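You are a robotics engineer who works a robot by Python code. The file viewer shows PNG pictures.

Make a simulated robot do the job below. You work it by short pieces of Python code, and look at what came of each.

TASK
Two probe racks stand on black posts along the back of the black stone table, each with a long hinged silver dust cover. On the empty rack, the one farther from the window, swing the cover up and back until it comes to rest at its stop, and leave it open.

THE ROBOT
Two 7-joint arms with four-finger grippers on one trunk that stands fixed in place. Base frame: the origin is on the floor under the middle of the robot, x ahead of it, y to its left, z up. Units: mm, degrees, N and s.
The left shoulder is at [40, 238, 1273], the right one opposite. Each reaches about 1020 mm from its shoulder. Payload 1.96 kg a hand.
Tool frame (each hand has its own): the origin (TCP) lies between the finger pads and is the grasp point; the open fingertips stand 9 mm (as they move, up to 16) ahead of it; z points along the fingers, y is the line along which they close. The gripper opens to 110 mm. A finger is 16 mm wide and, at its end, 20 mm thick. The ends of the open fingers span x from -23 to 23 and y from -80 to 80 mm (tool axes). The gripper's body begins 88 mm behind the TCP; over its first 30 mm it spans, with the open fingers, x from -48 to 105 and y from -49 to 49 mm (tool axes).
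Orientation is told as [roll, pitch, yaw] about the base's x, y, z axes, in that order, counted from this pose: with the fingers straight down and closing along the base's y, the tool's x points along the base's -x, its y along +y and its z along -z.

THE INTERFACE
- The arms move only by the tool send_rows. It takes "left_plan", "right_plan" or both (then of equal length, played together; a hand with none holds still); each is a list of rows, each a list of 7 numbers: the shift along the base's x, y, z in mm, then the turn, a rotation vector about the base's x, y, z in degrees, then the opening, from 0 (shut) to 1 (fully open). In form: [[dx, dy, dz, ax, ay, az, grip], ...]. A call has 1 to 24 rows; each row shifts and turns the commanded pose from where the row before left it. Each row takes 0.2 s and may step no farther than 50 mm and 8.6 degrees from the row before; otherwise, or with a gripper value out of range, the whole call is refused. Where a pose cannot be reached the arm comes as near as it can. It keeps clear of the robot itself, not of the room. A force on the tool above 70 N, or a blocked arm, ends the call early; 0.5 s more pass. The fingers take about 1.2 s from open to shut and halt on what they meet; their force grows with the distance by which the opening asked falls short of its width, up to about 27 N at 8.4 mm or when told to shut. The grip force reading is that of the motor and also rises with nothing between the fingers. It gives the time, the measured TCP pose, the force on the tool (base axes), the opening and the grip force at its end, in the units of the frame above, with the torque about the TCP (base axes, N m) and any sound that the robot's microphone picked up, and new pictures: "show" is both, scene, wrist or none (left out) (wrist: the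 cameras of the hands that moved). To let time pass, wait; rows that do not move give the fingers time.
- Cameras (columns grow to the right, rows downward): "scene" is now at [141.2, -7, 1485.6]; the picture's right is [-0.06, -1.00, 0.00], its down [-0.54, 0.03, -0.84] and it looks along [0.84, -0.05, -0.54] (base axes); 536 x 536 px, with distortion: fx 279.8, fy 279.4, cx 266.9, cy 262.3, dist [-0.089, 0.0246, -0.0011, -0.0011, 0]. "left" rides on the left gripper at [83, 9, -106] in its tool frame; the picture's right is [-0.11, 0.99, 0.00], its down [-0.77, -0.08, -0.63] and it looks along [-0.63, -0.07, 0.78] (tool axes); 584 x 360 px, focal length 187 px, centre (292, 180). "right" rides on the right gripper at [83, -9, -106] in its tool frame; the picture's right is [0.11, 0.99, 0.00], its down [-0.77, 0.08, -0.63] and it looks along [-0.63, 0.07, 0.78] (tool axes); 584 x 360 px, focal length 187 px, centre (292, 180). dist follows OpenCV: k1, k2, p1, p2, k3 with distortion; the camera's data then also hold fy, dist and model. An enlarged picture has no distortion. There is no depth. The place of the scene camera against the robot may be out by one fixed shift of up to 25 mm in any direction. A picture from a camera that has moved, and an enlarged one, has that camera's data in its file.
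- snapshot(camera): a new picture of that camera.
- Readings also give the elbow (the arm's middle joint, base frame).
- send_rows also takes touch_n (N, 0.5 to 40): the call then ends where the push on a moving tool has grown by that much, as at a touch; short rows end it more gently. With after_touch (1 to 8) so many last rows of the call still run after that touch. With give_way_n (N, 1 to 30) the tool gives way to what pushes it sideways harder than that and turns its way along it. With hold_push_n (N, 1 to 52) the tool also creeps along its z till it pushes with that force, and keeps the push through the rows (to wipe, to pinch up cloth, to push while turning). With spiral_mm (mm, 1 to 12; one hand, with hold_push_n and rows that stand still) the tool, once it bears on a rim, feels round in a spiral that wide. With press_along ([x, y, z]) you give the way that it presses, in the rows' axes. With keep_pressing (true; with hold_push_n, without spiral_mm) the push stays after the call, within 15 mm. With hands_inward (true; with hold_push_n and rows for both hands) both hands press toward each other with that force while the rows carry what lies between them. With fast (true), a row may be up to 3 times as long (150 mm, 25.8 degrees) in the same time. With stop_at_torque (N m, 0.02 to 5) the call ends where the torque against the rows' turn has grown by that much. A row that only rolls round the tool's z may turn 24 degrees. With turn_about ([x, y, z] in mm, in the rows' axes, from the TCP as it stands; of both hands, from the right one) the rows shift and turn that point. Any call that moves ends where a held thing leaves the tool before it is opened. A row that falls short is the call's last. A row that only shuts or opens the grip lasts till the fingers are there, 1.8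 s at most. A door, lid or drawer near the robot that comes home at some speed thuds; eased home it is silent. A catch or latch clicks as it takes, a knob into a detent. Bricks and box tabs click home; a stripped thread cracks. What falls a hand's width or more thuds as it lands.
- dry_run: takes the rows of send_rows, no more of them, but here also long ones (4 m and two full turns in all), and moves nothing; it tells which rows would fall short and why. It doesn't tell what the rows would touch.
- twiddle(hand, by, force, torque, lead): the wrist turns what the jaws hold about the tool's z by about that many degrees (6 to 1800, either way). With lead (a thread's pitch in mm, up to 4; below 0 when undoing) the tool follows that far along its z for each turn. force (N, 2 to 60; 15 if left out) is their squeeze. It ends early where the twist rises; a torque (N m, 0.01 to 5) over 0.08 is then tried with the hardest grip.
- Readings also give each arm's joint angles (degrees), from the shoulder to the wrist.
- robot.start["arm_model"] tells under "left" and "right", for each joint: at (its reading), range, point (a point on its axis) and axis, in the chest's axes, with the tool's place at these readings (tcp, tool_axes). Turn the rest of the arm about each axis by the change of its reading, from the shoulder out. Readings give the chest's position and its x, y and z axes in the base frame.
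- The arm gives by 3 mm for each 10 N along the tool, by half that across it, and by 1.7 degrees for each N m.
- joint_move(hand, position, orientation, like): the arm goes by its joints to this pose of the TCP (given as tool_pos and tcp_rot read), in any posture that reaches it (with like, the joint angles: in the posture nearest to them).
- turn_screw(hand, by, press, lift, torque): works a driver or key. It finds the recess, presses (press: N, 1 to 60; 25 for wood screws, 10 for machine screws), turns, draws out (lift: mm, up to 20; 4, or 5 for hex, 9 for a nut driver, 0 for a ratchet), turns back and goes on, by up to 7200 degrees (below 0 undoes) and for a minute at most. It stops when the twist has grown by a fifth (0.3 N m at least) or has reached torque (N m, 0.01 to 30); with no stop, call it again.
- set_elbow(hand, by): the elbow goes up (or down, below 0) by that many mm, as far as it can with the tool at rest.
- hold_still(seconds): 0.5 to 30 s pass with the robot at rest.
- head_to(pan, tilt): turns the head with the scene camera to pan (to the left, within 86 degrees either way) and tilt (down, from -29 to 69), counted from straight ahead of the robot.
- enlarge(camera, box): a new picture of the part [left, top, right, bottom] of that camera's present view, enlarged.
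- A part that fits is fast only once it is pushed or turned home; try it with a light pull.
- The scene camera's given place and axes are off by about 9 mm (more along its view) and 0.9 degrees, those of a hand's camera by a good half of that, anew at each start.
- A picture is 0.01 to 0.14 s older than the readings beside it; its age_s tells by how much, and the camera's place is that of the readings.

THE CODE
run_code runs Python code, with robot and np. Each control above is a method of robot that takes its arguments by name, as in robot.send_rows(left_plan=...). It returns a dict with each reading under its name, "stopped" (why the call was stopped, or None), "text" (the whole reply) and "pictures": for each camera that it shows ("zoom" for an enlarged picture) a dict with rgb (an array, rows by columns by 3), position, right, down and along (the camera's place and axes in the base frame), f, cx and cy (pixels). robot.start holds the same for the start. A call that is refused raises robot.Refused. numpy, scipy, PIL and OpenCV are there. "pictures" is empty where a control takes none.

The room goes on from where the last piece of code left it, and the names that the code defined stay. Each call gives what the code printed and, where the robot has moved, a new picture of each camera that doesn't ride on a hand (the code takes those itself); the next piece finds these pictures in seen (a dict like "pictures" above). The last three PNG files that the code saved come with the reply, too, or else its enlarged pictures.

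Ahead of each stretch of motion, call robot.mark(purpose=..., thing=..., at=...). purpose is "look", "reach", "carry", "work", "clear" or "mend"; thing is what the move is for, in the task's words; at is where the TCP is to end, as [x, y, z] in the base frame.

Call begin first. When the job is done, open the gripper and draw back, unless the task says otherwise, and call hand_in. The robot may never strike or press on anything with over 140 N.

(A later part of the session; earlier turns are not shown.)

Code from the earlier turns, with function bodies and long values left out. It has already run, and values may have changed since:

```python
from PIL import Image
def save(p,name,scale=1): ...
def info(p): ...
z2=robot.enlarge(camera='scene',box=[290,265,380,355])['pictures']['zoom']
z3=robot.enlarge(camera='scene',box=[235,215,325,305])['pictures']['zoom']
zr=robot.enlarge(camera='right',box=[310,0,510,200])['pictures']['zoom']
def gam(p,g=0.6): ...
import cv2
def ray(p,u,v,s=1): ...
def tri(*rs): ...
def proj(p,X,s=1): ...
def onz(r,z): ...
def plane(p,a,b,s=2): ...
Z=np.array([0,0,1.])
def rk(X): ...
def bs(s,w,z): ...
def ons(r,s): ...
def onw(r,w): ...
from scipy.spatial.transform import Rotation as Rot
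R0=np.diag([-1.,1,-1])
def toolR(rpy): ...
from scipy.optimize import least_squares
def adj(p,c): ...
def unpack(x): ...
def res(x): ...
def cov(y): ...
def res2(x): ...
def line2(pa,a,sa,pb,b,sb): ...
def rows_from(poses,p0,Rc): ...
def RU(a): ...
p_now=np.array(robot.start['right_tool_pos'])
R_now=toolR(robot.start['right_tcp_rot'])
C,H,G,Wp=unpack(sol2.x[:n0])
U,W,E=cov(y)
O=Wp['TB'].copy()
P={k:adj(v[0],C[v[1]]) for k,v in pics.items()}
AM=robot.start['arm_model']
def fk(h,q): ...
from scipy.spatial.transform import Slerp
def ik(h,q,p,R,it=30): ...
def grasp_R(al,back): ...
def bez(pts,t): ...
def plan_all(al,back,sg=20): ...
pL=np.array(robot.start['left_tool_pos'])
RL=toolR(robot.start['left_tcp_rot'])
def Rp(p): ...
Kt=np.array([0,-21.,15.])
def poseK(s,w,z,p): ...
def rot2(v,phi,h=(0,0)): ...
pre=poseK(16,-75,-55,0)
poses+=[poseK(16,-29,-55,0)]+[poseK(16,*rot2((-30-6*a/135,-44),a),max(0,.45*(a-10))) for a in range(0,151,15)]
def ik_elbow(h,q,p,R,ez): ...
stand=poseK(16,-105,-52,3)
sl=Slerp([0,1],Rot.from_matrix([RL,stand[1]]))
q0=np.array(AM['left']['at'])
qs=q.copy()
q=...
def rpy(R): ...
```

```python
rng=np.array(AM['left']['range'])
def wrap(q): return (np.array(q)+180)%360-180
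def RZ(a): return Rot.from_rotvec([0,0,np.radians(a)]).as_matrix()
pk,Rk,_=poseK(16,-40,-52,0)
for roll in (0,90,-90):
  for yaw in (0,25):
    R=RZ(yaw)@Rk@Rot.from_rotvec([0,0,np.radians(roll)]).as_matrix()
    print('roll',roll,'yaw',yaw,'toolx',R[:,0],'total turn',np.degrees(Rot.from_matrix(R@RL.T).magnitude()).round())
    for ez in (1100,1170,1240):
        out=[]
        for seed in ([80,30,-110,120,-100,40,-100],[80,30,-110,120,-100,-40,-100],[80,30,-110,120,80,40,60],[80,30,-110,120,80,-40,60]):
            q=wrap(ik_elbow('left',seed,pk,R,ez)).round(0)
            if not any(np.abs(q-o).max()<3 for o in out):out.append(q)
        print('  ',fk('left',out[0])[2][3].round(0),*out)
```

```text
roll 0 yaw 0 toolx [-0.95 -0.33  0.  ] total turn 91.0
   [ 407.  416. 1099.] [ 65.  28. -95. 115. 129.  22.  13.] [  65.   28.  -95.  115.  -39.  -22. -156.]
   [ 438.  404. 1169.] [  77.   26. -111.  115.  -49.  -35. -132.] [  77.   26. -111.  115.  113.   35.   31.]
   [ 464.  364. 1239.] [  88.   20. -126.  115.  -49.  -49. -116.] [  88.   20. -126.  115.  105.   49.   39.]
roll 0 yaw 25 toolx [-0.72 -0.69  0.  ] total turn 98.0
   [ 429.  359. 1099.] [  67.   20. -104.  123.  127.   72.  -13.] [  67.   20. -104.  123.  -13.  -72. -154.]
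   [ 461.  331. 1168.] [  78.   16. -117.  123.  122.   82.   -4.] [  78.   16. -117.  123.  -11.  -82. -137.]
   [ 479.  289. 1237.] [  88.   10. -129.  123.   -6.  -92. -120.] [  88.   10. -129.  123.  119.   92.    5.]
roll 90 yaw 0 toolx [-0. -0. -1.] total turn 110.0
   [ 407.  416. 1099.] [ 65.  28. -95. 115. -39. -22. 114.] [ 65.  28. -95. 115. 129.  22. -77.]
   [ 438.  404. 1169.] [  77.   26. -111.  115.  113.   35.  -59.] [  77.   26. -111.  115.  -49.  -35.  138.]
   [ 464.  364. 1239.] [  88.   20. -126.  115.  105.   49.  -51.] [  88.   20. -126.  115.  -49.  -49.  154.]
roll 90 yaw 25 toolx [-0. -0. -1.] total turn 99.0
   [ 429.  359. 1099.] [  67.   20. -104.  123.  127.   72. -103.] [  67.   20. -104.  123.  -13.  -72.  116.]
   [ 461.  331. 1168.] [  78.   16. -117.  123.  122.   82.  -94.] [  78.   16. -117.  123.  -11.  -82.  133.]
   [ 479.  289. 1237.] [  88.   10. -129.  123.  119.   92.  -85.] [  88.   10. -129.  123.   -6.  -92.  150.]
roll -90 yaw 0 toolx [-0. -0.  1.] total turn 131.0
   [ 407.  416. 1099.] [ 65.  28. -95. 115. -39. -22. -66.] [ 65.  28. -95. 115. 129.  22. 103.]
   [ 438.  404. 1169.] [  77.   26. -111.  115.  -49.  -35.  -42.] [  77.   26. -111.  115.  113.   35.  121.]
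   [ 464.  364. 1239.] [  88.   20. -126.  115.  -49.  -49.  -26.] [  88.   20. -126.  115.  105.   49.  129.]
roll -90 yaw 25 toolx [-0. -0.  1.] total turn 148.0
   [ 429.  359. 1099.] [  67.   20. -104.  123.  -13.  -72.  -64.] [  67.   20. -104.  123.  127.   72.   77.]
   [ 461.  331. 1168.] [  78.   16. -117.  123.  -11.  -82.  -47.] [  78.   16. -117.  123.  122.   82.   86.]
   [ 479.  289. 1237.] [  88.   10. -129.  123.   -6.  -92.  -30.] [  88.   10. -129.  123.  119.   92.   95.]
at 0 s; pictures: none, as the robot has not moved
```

```python
def show_path(qs):
    for t in np.linspace(0,1,9):
        p,R,pts,ax=fk('left',q0+(qs-q0)*t)
        tips=[p+R@[x,yv,5] for x in(-23,23) for yv in(-80,80)]
        print('   ',p.round(0),'elbow',pts[3].round(0),'wrist',pts[5].round(0),'low tip',min(v[2] for v in tips).round(0),'max w',max(rk(v)[1] for v in tips))
for yaw,seed,ez in ((0,[77,26,-111,115,-49,-35,-132],1180),(-19,[77,26,-111,115,-140,35,-60],1150),(-30,[77,26,-111,115,-140,35,-60],1160)):
    qs=ik_elbow('left',seed,stand[0],RZ(yaw)@stand[1],ez);print('yaw',yaw,qs.round(0));show_path(qs);q=qs
    for p,R,g in poses[7:]:
        q=ik('left',q,p,RZ(yaw)@R);pts=fk('left',q)[2];print(q.round(0),'elbow',pts[3].round(0))
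```

```text
yaw 0 [  78.   35. -112.  122.  -48.  -31. -137.]
    [ 481.  217. 1249.] elbow [ 348.  528. 1408.] wrist [ 481.  217. 1477.] low tip 1244.0 max w -316.7
    [ 495.  168. 1198.] elbow [ 364.  520. 1384.] wrist [ 496.  204. 1423.] low tip 1180.0 max w -267.6
    [ 496.  113. 1154.] elbow [ 378.  513. 1358.] wrist [ 504.  192. 1368.] low tip 1121.0 max w -220.4
    [ 488.   57. 1122.] elbow [ 389.  505. 1331.] wrist [ 506.  181. 1312.] low tip 1072.0 max w -178.6
    [ 478.    7. 1101.] elbow [ 398.  497. 1302.] wrist [ 501.  171. 1258.] low tip 1037.0 max w -144.4
    [ 472.  -34. 1089.] elbow [ 405.  490. 1273.] wrist [ 489.  162. 1205.] low tip 1015.0 max w -119.4
    [ 474.  -61. 1080.] elbow [ 409.  482. 1242.] wrist [ 471.  154. 1154.] low tip 1000.0 max w -105.0
    [ 482.  -75. 1068.] elbow [ 410.  474. 1211.] wrist [ 448.  147. 1106.] low tip 987.0 max w -102.3
    [ 494.  -73. 1050.] elbow [ 409.  466. 1180.] wrist [ 420.  142. 1062.] low tip 970.0 max w -111.9
[  74.   31. -108.  118.  -52.  -31. -135.] elbow [ 417.  440. 1155.]
[  75.   25. -108.  113.  -48.  -32. -135.] elbow [ 436.  397. 1154.]
[  76.   25. -108.  114.  -46.  -32. -136.] elbow [ 438.  398. 1163.]
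[  80.   26. -110.  117.  -41.  -33. -138.] elbow [ 441.  407. 1189.]
[  89.   26. -115.  121.  -28.  -33. -143.] elbow [ 450.  406. 1251.]
[  98.   25. -120.  123.  -17.  -32. -144.] elbow [ 452.  396. 1318.]
[ 108.   22. -125.  124.   -9.  -30. -145.] elbow [ 446.  376. 1385.]
[ 117.   18. -128.  124.   -2.  -24. -145.] elbow [ 432.  347. 1449.]
[ 125.   13. -132.  121.    3.  -17. -144.] elbow [ 410.  310. 1506.]
[ 132.    7. -135.  117.    6.   -8. -144.] elbow [ 384.  267. 1552.]
[ 138.    0. -138.  112.    7.    3. -144.] elbow [ 356.  217. 1584.]
[ 142.   -7. -141.  106.    7.   14. -144.] elbow [ 330.  166. 1602.]
[ 144.  -13. -144.  100.    6.   26. -143.] elbow [ 309.  117. 1604.]
yaw -19 [  72.   36.  -99.  111. -158.  -18.  -36.]
    [ 481.  217. 1249.] elbow [ 348.  528. 1408.] wrist [ 481.  217. 1477.] low tip 1244.0 max w -316.7
    [ 551.  188. 1207.] elbow [ 364.  521. 1380.] wrist [ 502.  209. 1429.] low tip 1188.0 max w -266.6
    [ 607.  152. 1174.] elbow [ 378.  515. 1351.] wrist [ 519.  201. 1378.] low tip 1139.0 max w -218.3
    [ 645.  110. 1148.] elbow [ 389.  508. 1319.] wrist [ 529.  193. 1326.] low tip 1097.0 max w -173.4
    [ 661.   64. 1126.] elbow [ 397.  501. 1287.] wrist [ 534.  185. 1272.] low tip 1062.0 max w -133.2
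    [ 653.   18. 1108.] elbow [ 401.  494. 1253.] wrist [ 533.  177. 1219.] low tip 1033.0 max w -105.5
    [ 621.  -24. 1090.] elbow [ 403.  487. 1219.] wrist [ 526.  169. 1165.] low tip 1010.0 max w -93.2
    [ 566.  -56. 1071.] elbow [ 401.  480. 1185.] wrist [ 513.  162. 1113.] low tip 990.0 max w -93.0
    [ 494.  -73. 1050.] elbow [ 395.  473. 1150.] wrist [ 494.  154. 1062.] low tip 970.0 max w -104.9
[  68.   32.  -96.  107. -157.  -19.  -37.] elbow [ 402.  446. 1124.]
[  68.   26.  -95.  102. -157.  -18.  -37.] elbow [ 421.  404. 1119.]
[  69.   27.  -95.  103. -157.  -17.  -37.] elbow [ 423.  407. 1127.]
[  73.   28.  -97.  106. -157.  -15.  -36.] elbow [ 425.  419. 1149.]
[  82.   29. -104.  109. -157.  -10.  -32.] elbow [ 436.  425. 1207.]
[  92.   28. -111.  112. -156.   -7.  -28.] elbow [ 444.  420. 1274.]
[ 102.   26. -118.  113. -153.   -6.  -24.] elbow [ 445.  402. 1345.]
[ 112.   21. -125.  113. -150.   -8.  -18.] elbow [ 438.  371. 1417.]
[ 122.   15. -131.  112. -147.  -12.  -12.] elbow [ 420.  326. 1484.]
[ 130.    7. -137.  109. -144.  -18.   -5.] elbow [ 395.  272. 1538.]
[ 136.   -1. -142.  105. -142.  -25.    3.] elbow [ 365.  212. 1574.]
[ 141.   -9. -146.  100. -140.  -33.   12.] elbow [ 336.  153. 1593.]
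[ 144.  -16. -150.   94. -140.  -41.   21.] elbow [ 312.  100. 1595.]
yaw -30 [  74.   34. -100.  103. -169.  -35.  -16.]
    [ 481.  217. 1249.] elbow [ 348.  528. 1408.] wrist [ 481.  217. 1477.] low tip 1244.0 max w -316.7
    [ 567.  185. 1213.] elbow [ 365.  519. 1382.] wrist [ 507.  209. 1432.] low tip 1192.0 max w -259.1
    [ 636.  146. 1190.] elbow [ 380.  511. 1354.] wrist [ 528.  200. 1384.] low tip 1149.0 max w -206.1
    [ 682.  101. 1176.] elbow [ 393.  502. 1325.] wrist [ 544.  192. 1333.] low tip 1117.0 max w -153.9
    [ 700.   52. 1165.] elbow [ 402.  493. 1294.] wrist [ 554.  183. 1280.] low tip 1092.0 max w -113.6
    [ 687.    3. 1150.] elbow [ 409.  484. 1261.] wrist [ 559.  175. 1226.] low tip 1070.0 max w -89.0
    [ 645.  -39. 1127.] elbow [ 412.  474. 1228.] wrist [ 558.  166. 1171.] low tip 1045.0 max w -82.3
    [ 578.  -67. 1094.] elbow [ 413.  465. 1194.] wrist [ 551.  158. 1116.] low tip 1012.0 max w -84.4
    [ 494.  -73. 1050.] elbow [ 410.  455. 1160.] wrist [ 537.  150. 1062.] low tip 970.0 max w -101.6
[  71.   30.  -97.   98. -167.  -36.  -17.] elbow [ 417.  427. 1137.]
[  71.   24.  -97.   93. -167.  -36.  -17.] elbow [ 434.  386. 1133.]
[  72.   24.  -97.   94. -167.  -35.  -16.] elbow [ 436.  388. 1141.]
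[  75.   26.  -99.   97. -167.  -33.  -15.] elbow [ 437.  401. 1162.]
[  83.   27. -104.  101. -170.  -29.  -11.] elbow [ 445.  409. 1216.]
[  92.   26. -110.  104. -171.  -26.   -6.] elbow [ 450.  406. 1275.]
[ 101.   24. -116.  105. -172.  -25.   -1.] elbow [ 450.  393. 1337.]
[ 109.   21. -122.  106. -171.  -25.    5.] elbow [ 445.  370. 1397.]
[ 117.   16. -126.  105. -171.  -26.   10.] elbow [ 434.  337. 1451.]
[ 123.   11. -130.  103. -169.  -30.   16.] elbow [ 418.  297. 1497.]
[ 129.    5. -133.   99. -168.  -34.   21.] elbow [ 400.  252. 1532.]
[ 133.   -1. -136.   95. -167.  -39.   27.] elbow [ 381.  205. 1555.]
[ 135.   -8. -139.   90. -166.  -45.   33.] elbow [ 364.  158. 1566.]
at 0 s; pictures: none, as the robot has not moved
```

```python
qs=ik_elbow('left',[77,26,-111,115,-49,-35,-132],stand[0],stand[1],1190)
robot.mark(purpose='reach',thing='dust cover of the empty rack',at=[float(v) for v in stand[0]])
r=robot.joint_move(hand='left',position=[float(v) for v in stand[0]],orientation=[float(v) for v in rpy(stand[1])],like=[float(v) for v in qs])
print(qs);print(r['text'])
l1=robot.snapshot(camera='left')['pictures']['left'];save(gam(l1,.7),'a.png',2)
print(proj(l1,bs(0,-22,-22)))
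```

```text
[  79.44   34.3  -113.88  122.39  -49.39  -32.58 -133.87]
t: 4.8
left_tool_pos: [493.8, -73.2, 1051.5]
left_tcp_rot: [-87.1, -0.2, 19.0]
left_force: [-0.4, -0.4, 0.7]
left_ft_torque: [0.01, -0.01, 0.01]
left_grip_width: 110.0
left_finger_force: 0.0
left_joint angles: [78.8, 34.4, -113.0, 122.5, -48.6, -32.1, -135.4]
left_elbow: [412.1, 464.5, 1186.4]
right_tool_pos: [731.1, -239.4, 1171.4]
right_tcp_rot: [0.0, 0.0, 0.0]
right_force: [0.4, 0.4, 0.2]
right_ft_torque: [0.03, 0.01, -0.05]
right_grip_width: 110.1
right_finger_force: 0.1
right_joint angles: [98.5, 27.9, -86.0, 64.6, 137.3, -125.1, 81.1]
right_elbow: [444.4, -414.0, 1333.1]
chest position: [-0.5, -0.5, 1273.3]
chest axes: [[1.0, 0.0, 0.0], [0.0, 1.0, 0.0001], [0.0, -0.0001, 1.0]]
head pan, tilt: [-3.3, 32.6]
[238.74 115.64]
at 5 s; pictures: scene, a.png
```

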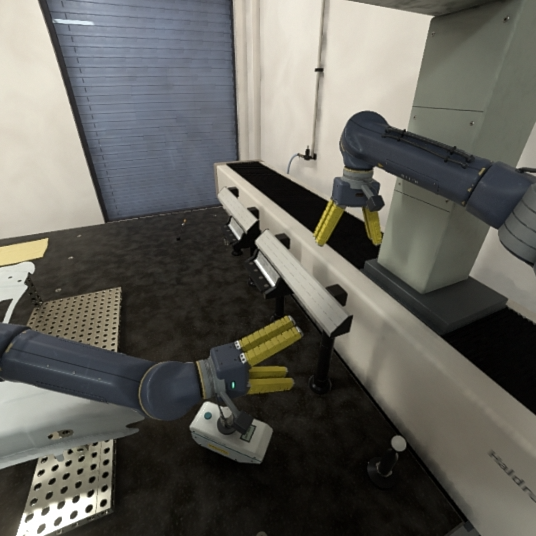

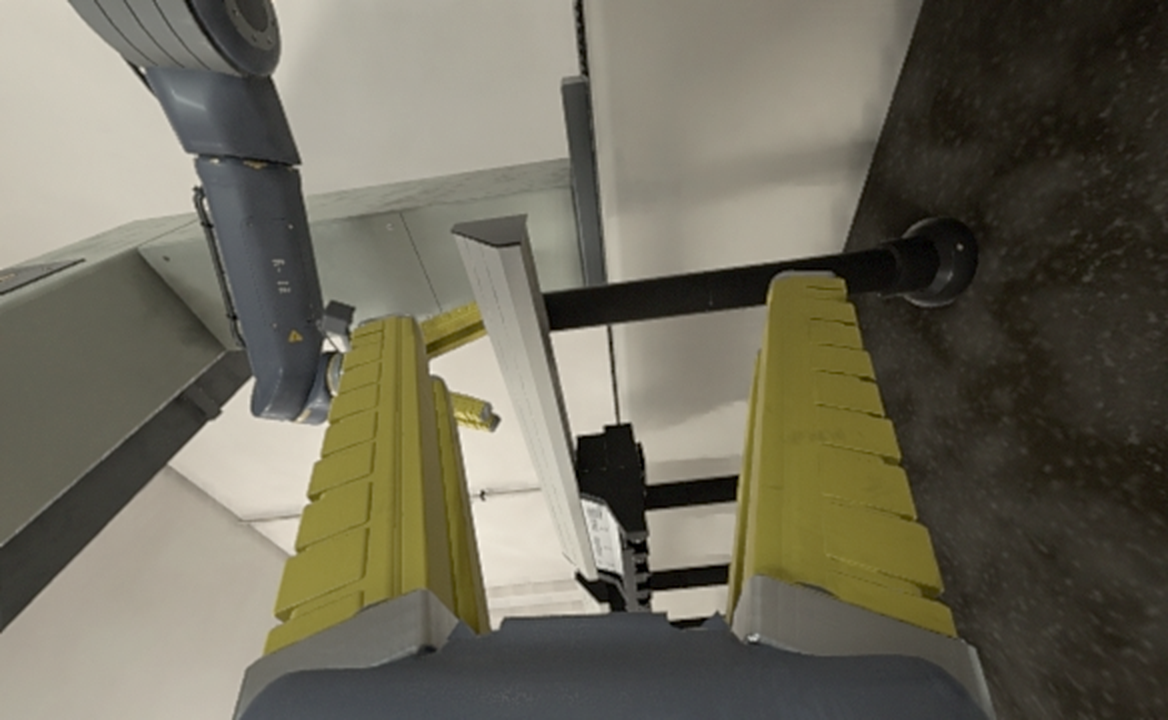

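```python
last=r
zu=robot.enlarge(camera='left',box=[200,95,320,175])['pictures']['zoom']
# left-camera correction carried in the tool frame
cLt=np.concatenate([RL.T@C['L'][:3],RL.T@C['L'][3:]])
def adjL(p,r):
    R=toolR(r['left_tcp_rot']);return adj(p,np.concatenate([R@cLt[:3],R@cLt[3:]]))
cap=np.array([(-44.5,-43.5),(-44.5,-32.3),(-10.2,0),(0,0),(0,-43.5)])
def overlay(p,pa,name,pts2=cap,s=0,g=.6,extra=()):
    im=cv2.resize(gam(p,g)['rgb'],None,fx=2,fy=2,interpolation=cv2.INTER_CUBIC)
    for w,z in pts2:
        u=proj(pa,bs(s,w,z),2);cv2.circle(im,(int(round(u[0])),int(round(u[1]))),3,(255,0,0),-1)
    for X in extra:
        u=proj(pa,X,2);cv2.circle(im,(int(round(u[0])),int(round(u[1]))),3,(0,0,255),-1)
    Image.fromarray(im).save(name)
zua=adjL(zu,r);overlay(zu,zua,'a.png');print(rk(zua['position']),zu['f'])
print([proj(zua,bs(0,*c),2).round() for c in cap])
l1a=adjL(l1,r)
print('bridge',onw(ray(l1a,137,250,2),267),onw(ray(l1a,225,348,2),267),onw(ray(P['s0'],433,17),267))
```

```text
[ -69.3 -229.5  -72.1] 842.6
[array([611., 249.]), array([512., 262.]), array([297., 192.]), array([313., 165.]), array([635., 121.])]
bridge [ 54.1 267.  502.2] [213.8 267.  502.4] [217.9 267.  497.9]
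at 5 s; pictures: a.png
```

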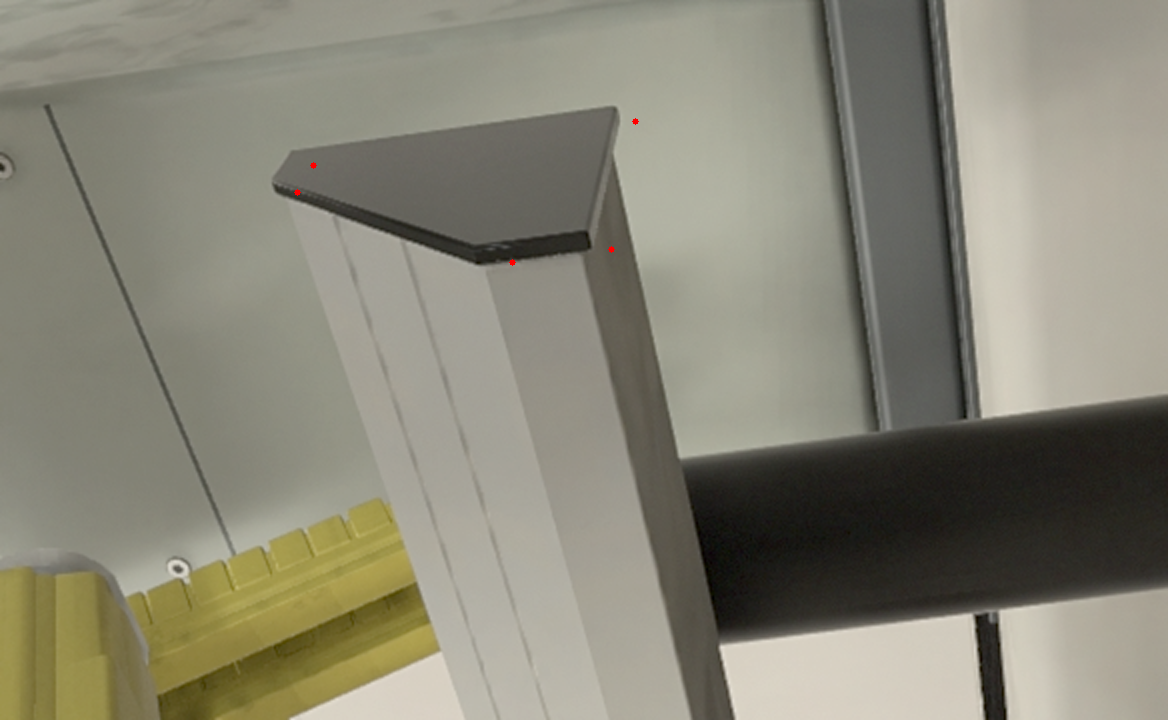

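```python
T={}
for n,a,b in (('FB',(476,864),(590,230)),('FT',(479,803),(478,243)),('TF',(688,605),(274,180)),('TB',(743,593),(293,151)),('BB',(700,790),(615,106))):
    X,e=tri(ray(P['z2'],*a,2),ray(zua,*b,2));T[n]=X;print(n,rk(X),e)
cmd=[stand[0].copy(),stand[1].copy()]
def go(poses,**kw):
    global last
    rows=rows_from(poses,cmd[0],cmd[1])
    r=robot.send_rows(left_plan=rows,**kw);last=r
    if r['stopped'] is None: cmd[0],cmd[1]=poses[-1][0].copy(),poses[-1][1].copy()
    else: cmd[0],cmd[1]=np.array(r['left_tool_pos']),toolR(r['left_tcp_rot'])
    R=toolR(r['left_tcp_rot']);F=np.array(r['left_force'])
    print('stopped',r['stopped'],'t',r['t'],'tcp',r['left_tool_pos'],r['left_tcp_rot'],'K',rk(np.array(r['left_tool_pos'])+R@Kt),'F swz',np.array([F@U,F@W,F@Z]),'T',r['left_ft_torque'],'grip',r['left_grip_width'],'elbow',r['left_elbow'],r['left_joint angles'],{k:v for k,v in r.items() if 'sound' in k or 'heard' in k})
    return r
ts=np.linspace(0,1,19)[1:];es=ts**1.35;es=es*es*(3-2*es)
poses=[poseK(19,-105+75*e,-52,3*(1-e)) for e in es]
print([round(-105+75*e) for e in es])
print(robot.dry_run(left_plan=rows_from(poses,*cmd))['text'])
robot.mark(purpose='reach',thing='dust cover of the empty rack',at=[float(v) for v in poses[-1][0]])
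r=go(poses)
zu=robot.enlarge(camera='left',box=[170,90,350,230])['pictures']['zoom'];zua=adjL(zu,r)
R=toolR(r['left_tcp_rot']);Kw=[np.array(r['left_tool_pos'])+R@(Kt+[x,0,0]) for x in(23,7)]
overlay(zu,zua,'a.png',extra=Kw)
zs=robot.enlarge(camera='scene',box=[290,265,380,355])['pictures']['zoom'];overlay(zs,adj(zs,C['S']),'b.png',extra=Kw)
```

```text
FB [ -2.6 -45.2 -41.8] [0.1, 0.1]
FT [ -2.2 -45.6 -29. ] [0.8, 0.8]
TF [ -2.1 -11.9   2. ] [0.3, 0.3]
TB [-2.5 -1.8  1.6] [0.1, 0.1]
BB [ -2.8  -1.8 -41.6] [0.1, 0.1]
[-105, -104, -103, -101, -99, -95, -91, -85, -79, -73, -66, -59, -52, -45, -39, -34, -31, -30]
every row is in reach
stopped None t 8.8 tcp [521.8, -145.2, 1050.2] [-89.6, -0.1, 18.9] K [ 18.9 -28.9 -51.2] F swz [-0.13  0.38 -0.4 ] T [0.02, 0.02, -0.01] grip 0.0 elbow [438.9, 395.2, 1163.2] [76.0, 25.0, -109.0, 113.3, -48.7, -32.4, -133.8] {}
at 9 s; pictures: scene, a.png, b.png
```

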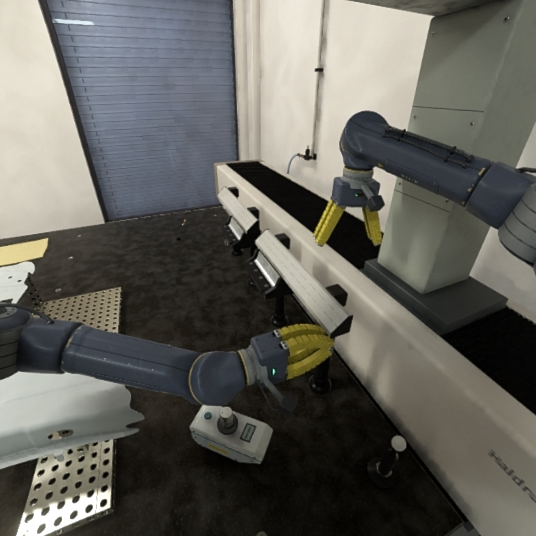

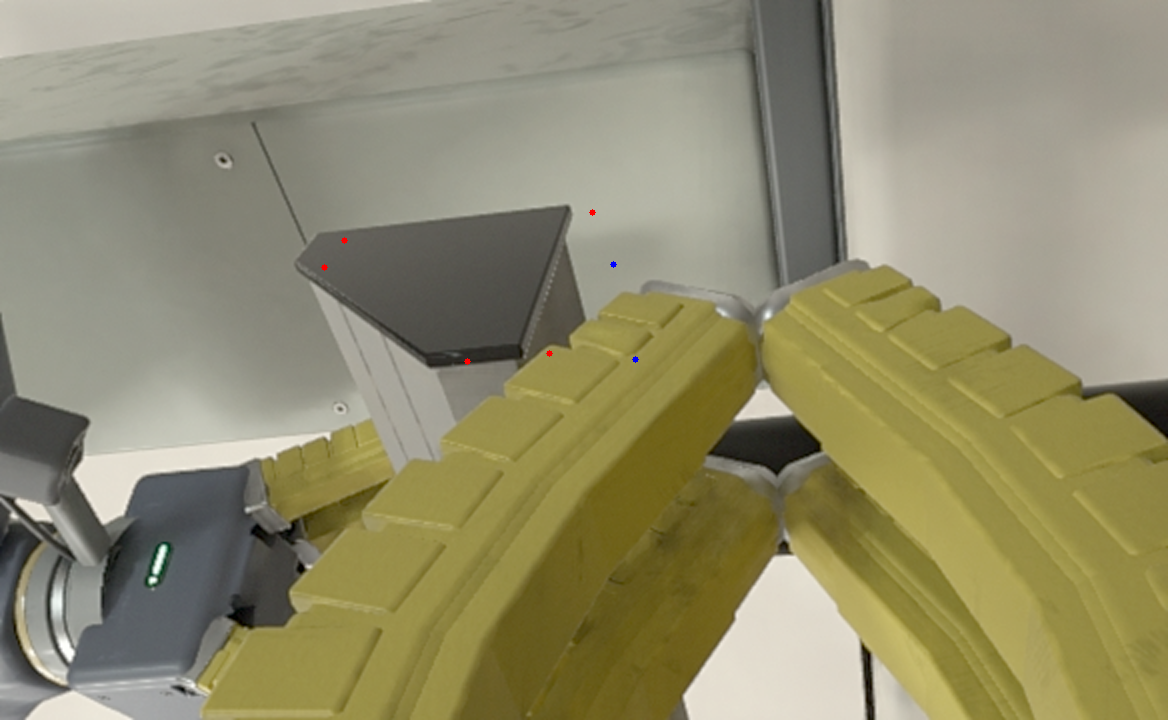

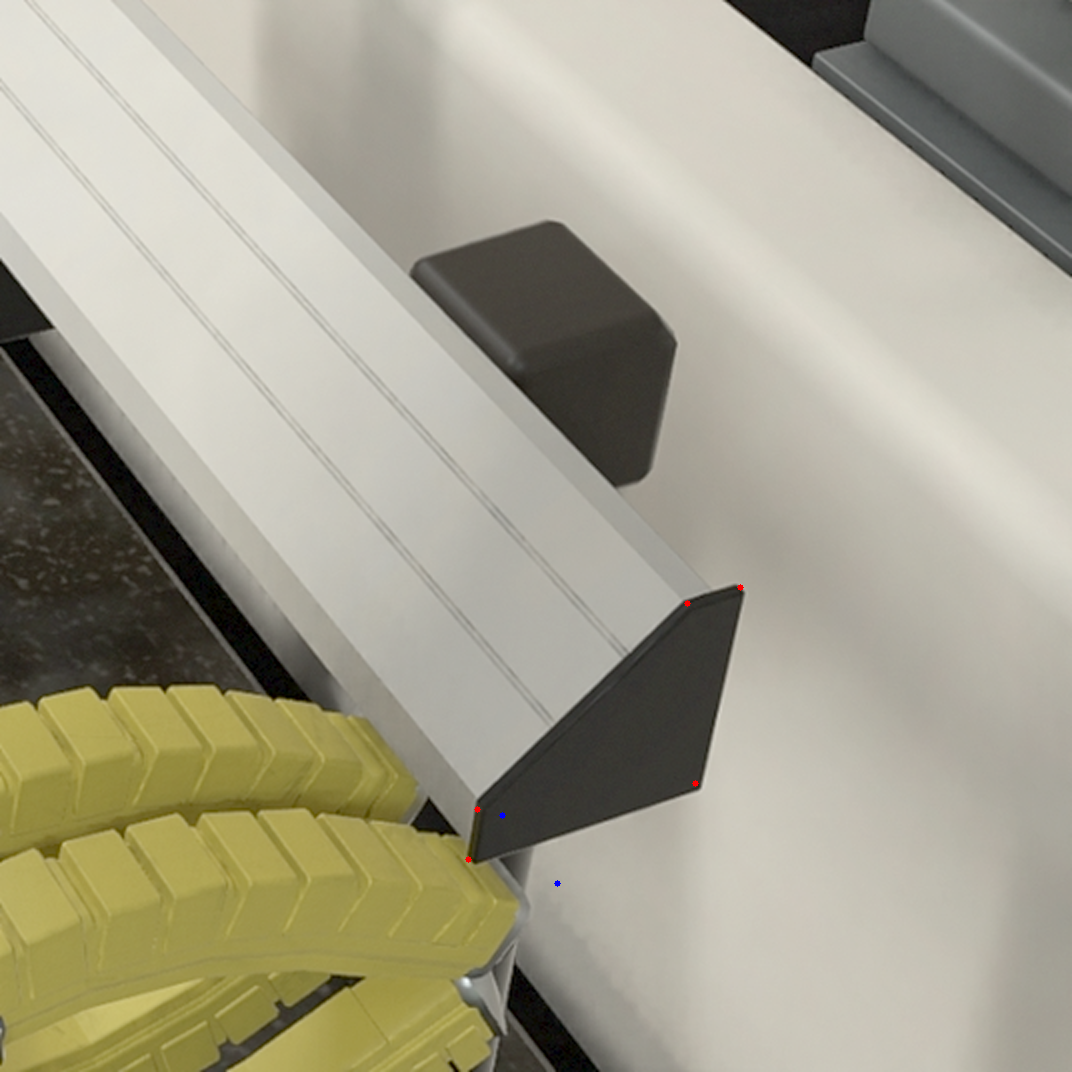

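```python
pT=np.array(last['left_tool_pos']);RT=toolR(last['left_tcp_rot'])
def ontool(rr,x):
    o,d=rr;o=RT.T@(o-pT);d=RT.T@d;return (o+d*(x-o[0])/d[0]).round(1)
prof=[]
for uv in ((750,305),(715,290),(646,282),(614,294),(572,338),(506,388),(441,441),(364,521),(291,600),(200,715),(862,261)):
    t=ontool(ray(zua,*uv,2),21.5);prof.append(t);print(uv,t,rk(pT+RT@t))
zsa=adj(zs,C['S'])
X,e=tri(ray(zsa,527,905,2),ray(zua,646,282,2));print('K',rk(X),RT.T@(X-pT),e)
for n,a,b in (('FB',(476,864),(522,345)),('FT',(479,803),(428,353)),('TF',(688,605),(296,261)),('TB',(743,593),(319,233)),('BB',(700,790),(569,205))):
    X,e=tri(ray(zsa,*a,2),ray(zua,*b,2));T[n]=X;print(n,rk(X),e)
```

```text
(750, 305) [21.5 -1.5  2.2] [ -2.5 -41.9 -70.7]
(715, 290) [21.5 -6.3  7.2] [ -2.6 -36.9 -65.9]
(646, 282) [ 21.5 -16.2  11.5] [ -2.6 -32.5 -56. ]
(614, 294) [ 21.5 -20.5   9. ] [ -2.6 -35.  -51.7]
(572, 338) [ 21.5 -24.7  -1.8] [ -2.6 -45.8 -47.4]
(506, 388) [ 21.5 -31.4 -12.3] [ -2.6 -56.2 -40.7]
(441, 441) [ 21.5 -36.9 -22.1] [ -2.6 -66.  -35.1]
(364, 521) [ 21.5 -41.8 -35.1] [ -2.5 -78.9 -30.1]
(291, 600) [ 21.5 -45.5 -45.9] [ -2.5 -89.7 -26.3]
(200, 715) [ 21.5 -48.4 -59. ] [  -2.5 -102.8  -23.3]
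(862, 261) [21.5 13.9 11.3] [ -2.5 -32.9 -86.1]
K [ -2.9 -33.1 -56.1] [ 21.82 -16.11  10.91] [0.1, 0.1]
FB [ -2.8 -45.9 -40.9] [0.5, 0.5]
FT [ -2.4 -46.2 -28.1] [0.3, 0.3]
TF [ -2.6 -12.5   2.8] [0.0, 0.0]
TB [-3.  -2.5  2.4] [0.3, 0.3]
BB [ -3.2  -2.5 -40.7] [0.5, 0.5]
at 9 s; pictures: none, as the robot has not moved
```

```python
Kt=np.array([0,-19.5,10.5])
cap=np.array([(-46,-41),(-46.1,-28.2),(-12.5,2.7),(-2.5,2.4),(-2.5,-40.8)]);S0=-2.8
hinge=np.array([-4.,1.])
def Kof(phi,p,d,lip=(-46,-41)):
    m=np.radians(max(phi,p+28));return rot2(lip,phi,hinge)+d*np.array([np.cos(m),-np.sin(m)])
k0=rk(cmd[0]+cmd[1]@Kt);print(k0,rk(pT+RT@Kt))
off=np.array([-.9,-.7])
ks=[(k0[1:]+Kof(0,0,16)+off)/2]+[Kof(a,0,16)+off for a in (0,2.5,5.5,8.5,11.5,14)]
print(np.array(ks))
poses=[poseK(19,*k,0) for k in ks]
robot.mark(purpose='work',thing='dust cover of the empty rack',at=[float(v) for v in poses[-1][0]])
r=go(poses,touch_n=12)
def look(phi=0,box=[170,70,350,210]):
    global zu,zua,zs,zsa
    zu=robot.enlarge(camera='left',box=box)['pictures']['zoom'];zua=adjL(zu,last)
    pts=[rot2(c,phi,hinge) for c in cap]
    overlay(zu,zua,'a.png',pts,S0)
    zs=robot.enlarge(camera='scene',box=[290,255,380,345])['pictures']['zoom'];zsa=adj(zs,C['S']);overlay(zs,zsa,'b.png',pts,S0)
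look(14)
```

```text
[ 19.  -34.5 -53.5] [ 18.9 -33.4 -52.7]
[[-33.64 -51.36]
 [-32.77 -49.21]
 [-34.56 -47.34]
 [-36.61 -44.99]
 [-38.52 -42.54]
 [-40.3  -39.99]
 [-41.69 -37.8 ]]
stopped stopped in row 7 (left hand): the force on the tool changed by as much as was asked; the commanded pose now lies on the row's line, as far along as the tool got t 11.0 tcp [520.8, -138.6, 1059.5] [-89.8, -0.2, 18.9] K [ 20.1 -40.1 -43.3] F swz [ 0.3  -1.48 -4.5 ] T [0.04, -0.06, -0.02] grip 0.0 elbow [440.5, 402.0, 1170.2] [77.3, 25.8, -109.1, 114.8, -47.2, -32.6, -134.6] {}
at 11 s; pictures: scene, a.png, b.png
```

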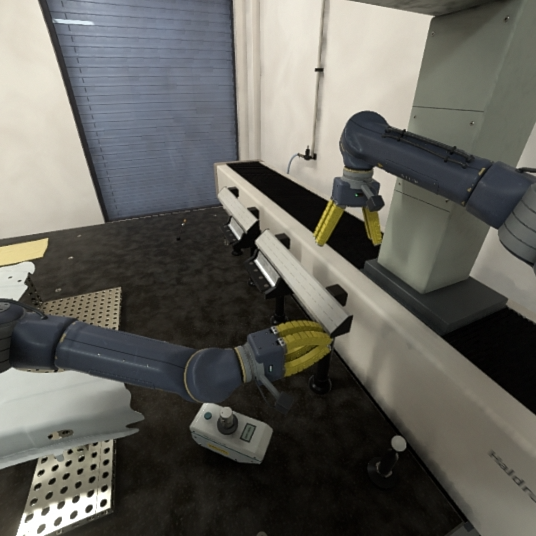

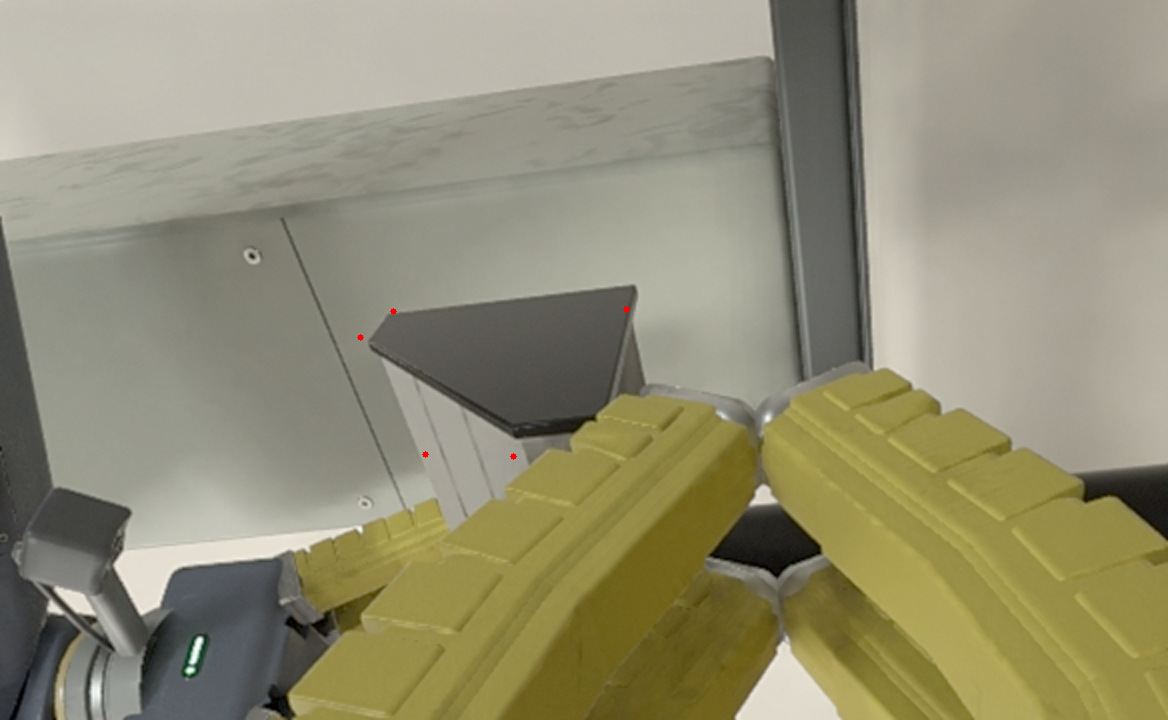

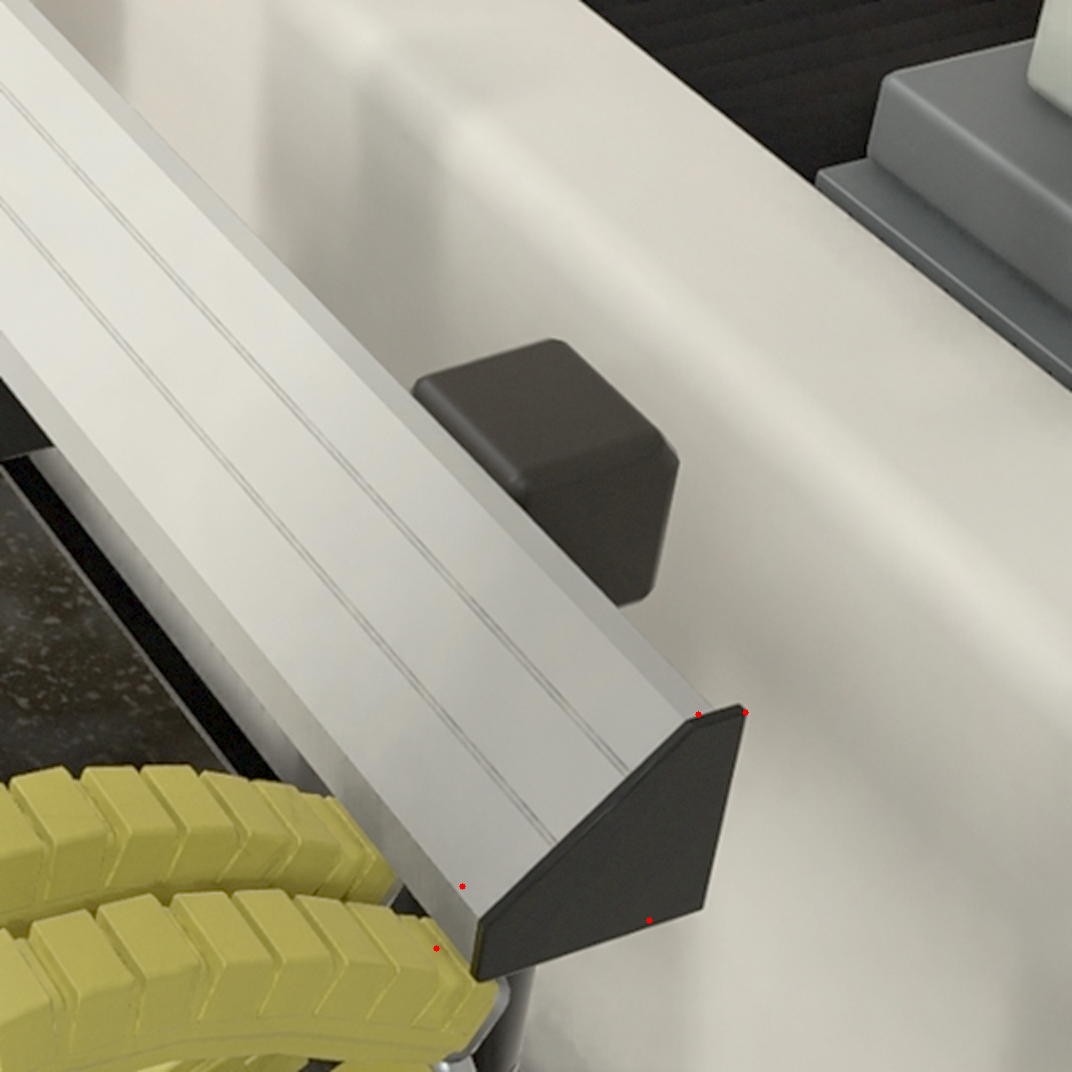

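```python
print(last['text'])
z2b=robot.enlarge(camera='scene',box=[290,265,380,355])['pictures']['zoom']
z3b=robot.enlarge(camera='scene',box=[235,215,325,305])['pictures']['zoom']
zrb=robot.enlarge(camera='right',box=[310,0,510,200])['pictures']['zoom']
def ana(a,b,name):
    ga=cv2.cvtColor(gam(a)['rgb'],cv2.COLOR_RGB2GRAY);gb=cv2.cvtColor(gam(b)['rgb'],cv2.COLOR_RGB2GRAY)
    Image.fromarray(cv2.resize(np.dstack([ga,gb,gb]),None,fx=2,fy=2,interpolation=cv2.INTER_CUBIC)).save(name)
ana(z2,z2b,'a.png');ana(z3,z3b,'b.png');ana(zr,zrb,'c.png')
```

```text
t: 11.0
left_tool_pos: [520.8, -138.6, 1059.5]
left_tcp_rot: [-89.8, -0.2, 18.9]
left_force: [-0.2, 1.5, -4.5]
left_ft_torque: [0.04, -0.06, -0.02]
left_grip_width: 0.0
left_finger_force: 21.8
left_joint angles: [77.3, 25.8, -109.1, 114.8, -47.2, -32.6, -134.6]
left_elbow: [440.5, 402.0, 1170.2]
right_tool_pos: [731.2, -239.0, 1171.4]
right_tcp_rot: [0.0, 0.0, 0.0]
right_force: [-0.2, -0.3, -0.1]
right_ft_torque: [-0.01, 0.01, -0.01]
right_grip_width: 110.1
right_finger_force: 0.2
right_joint angles: [98.5, 27.9, -86.0, 64.5, 137.3, -125.1, 81.1]
right_elbow: [444.4, -414.0, 1333.1]
left joints allow a turn about the tool's z of: [80.0, -360.0]
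chest position: [-0.4, -0.3, 1273.3]
chest axes: [[1.0, 0.0001, 0.0], [-0.0001, 1.0, 0.0], [0.0, 0.0, 1.0]]
head pan, tilt: [-3.3, 32.6]
stopped in row 7 (left hand): the force on the tool changed by as much as was asked; the commanded pose now lies on the row's line, as far along as the tool got
at 11 s; pictures: a.png, b.png, c.png
```

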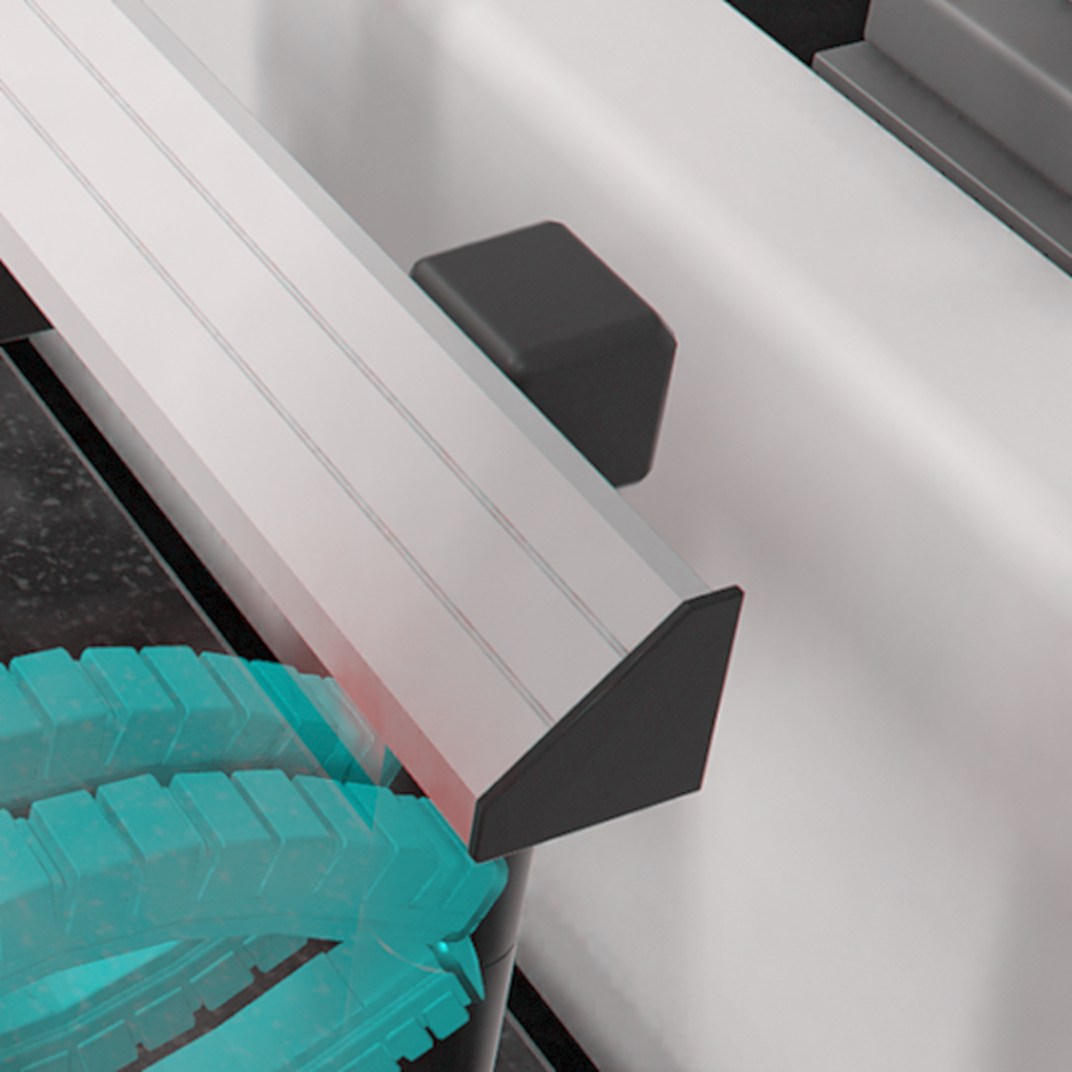

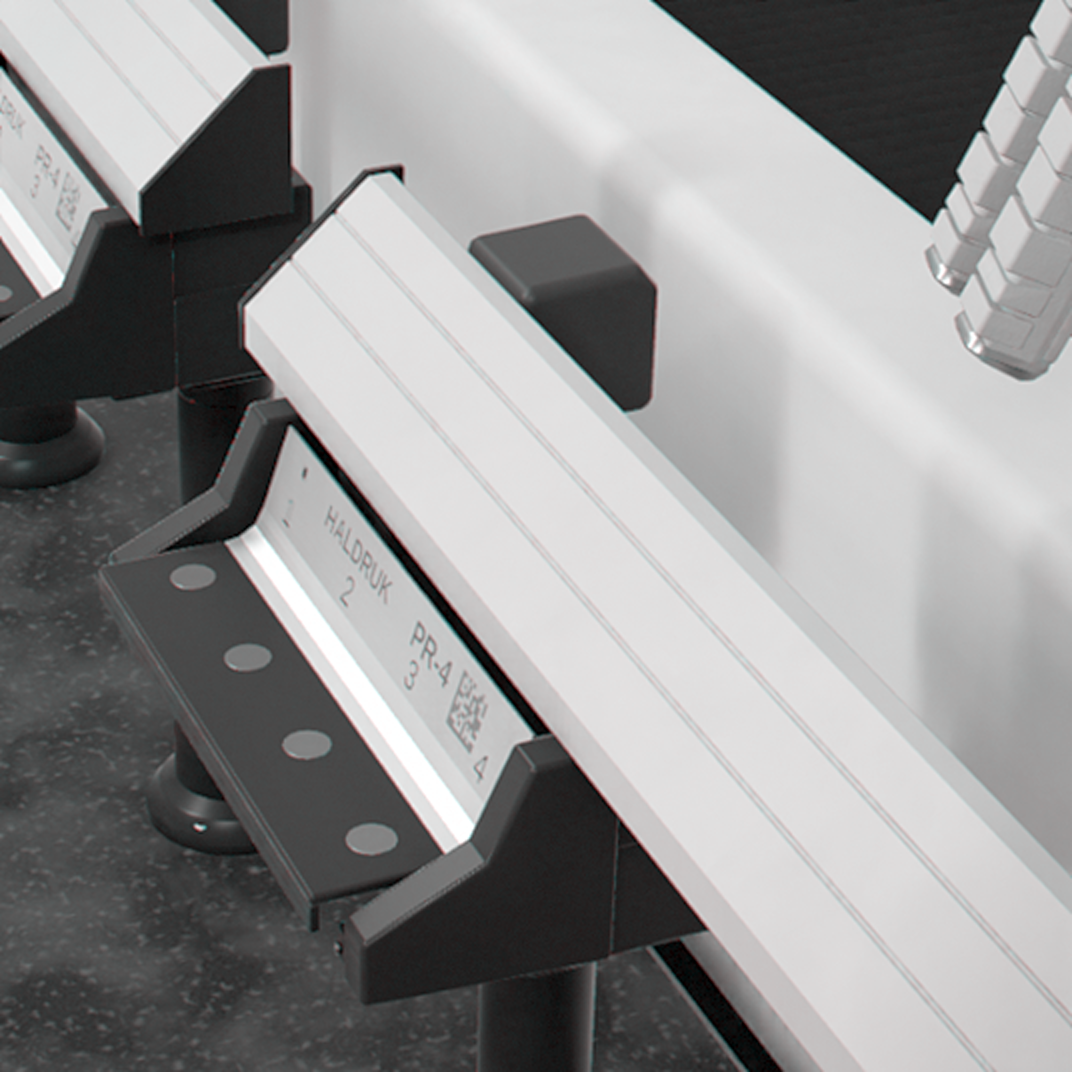

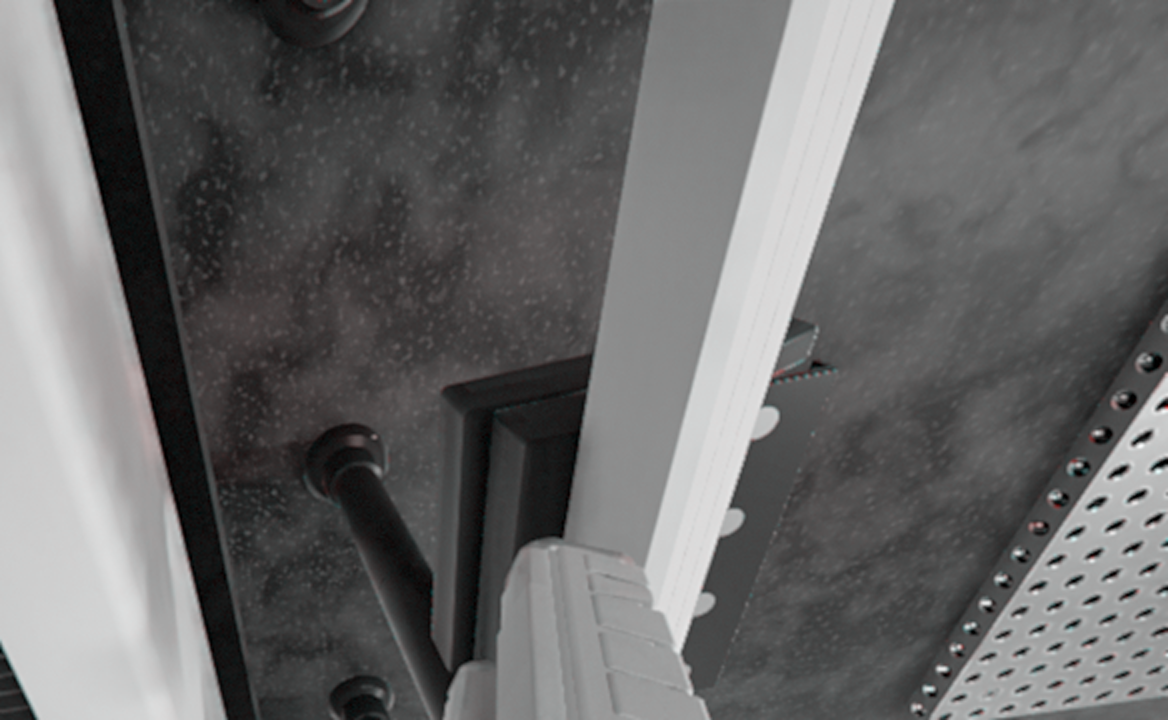

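```python
p0=cmd[0].copy();R1=Rp(0)
es=[.12,.32,.56,.78,.93,1,1];gs=[.05,.22,.45,.68,.87,1,1]
GO=0.68
poses=[(p0+np.array([0,0,-42.])*e,R1,GO*g) for e,g in zip(es,gs)]
cmd[1]=R1
robot.mark(purpose='mend',thing='dust cover of the empty rack',at=[float(v) for v in poses[-1][0]])
r=go(poses)
look(0,[120,80,300,220])
```

```text
stopped None t 12.6 tcp [520.4, -140.1, 1018.3] [-89.8, 0.0, 18.9] K [ 19.3 -38.8 -84.5] F swz [-0.45  0.37  0.2 ] T [-0.01, 0.01, 0.0] grip 75.8 elbow [432.5, 400.4, 1131.8] [71.8, 25.5, -108.2, 111.0, -55.1, -31.0, -131.7] {}
at 13 s; pictures: scene, a.png, b.png
```

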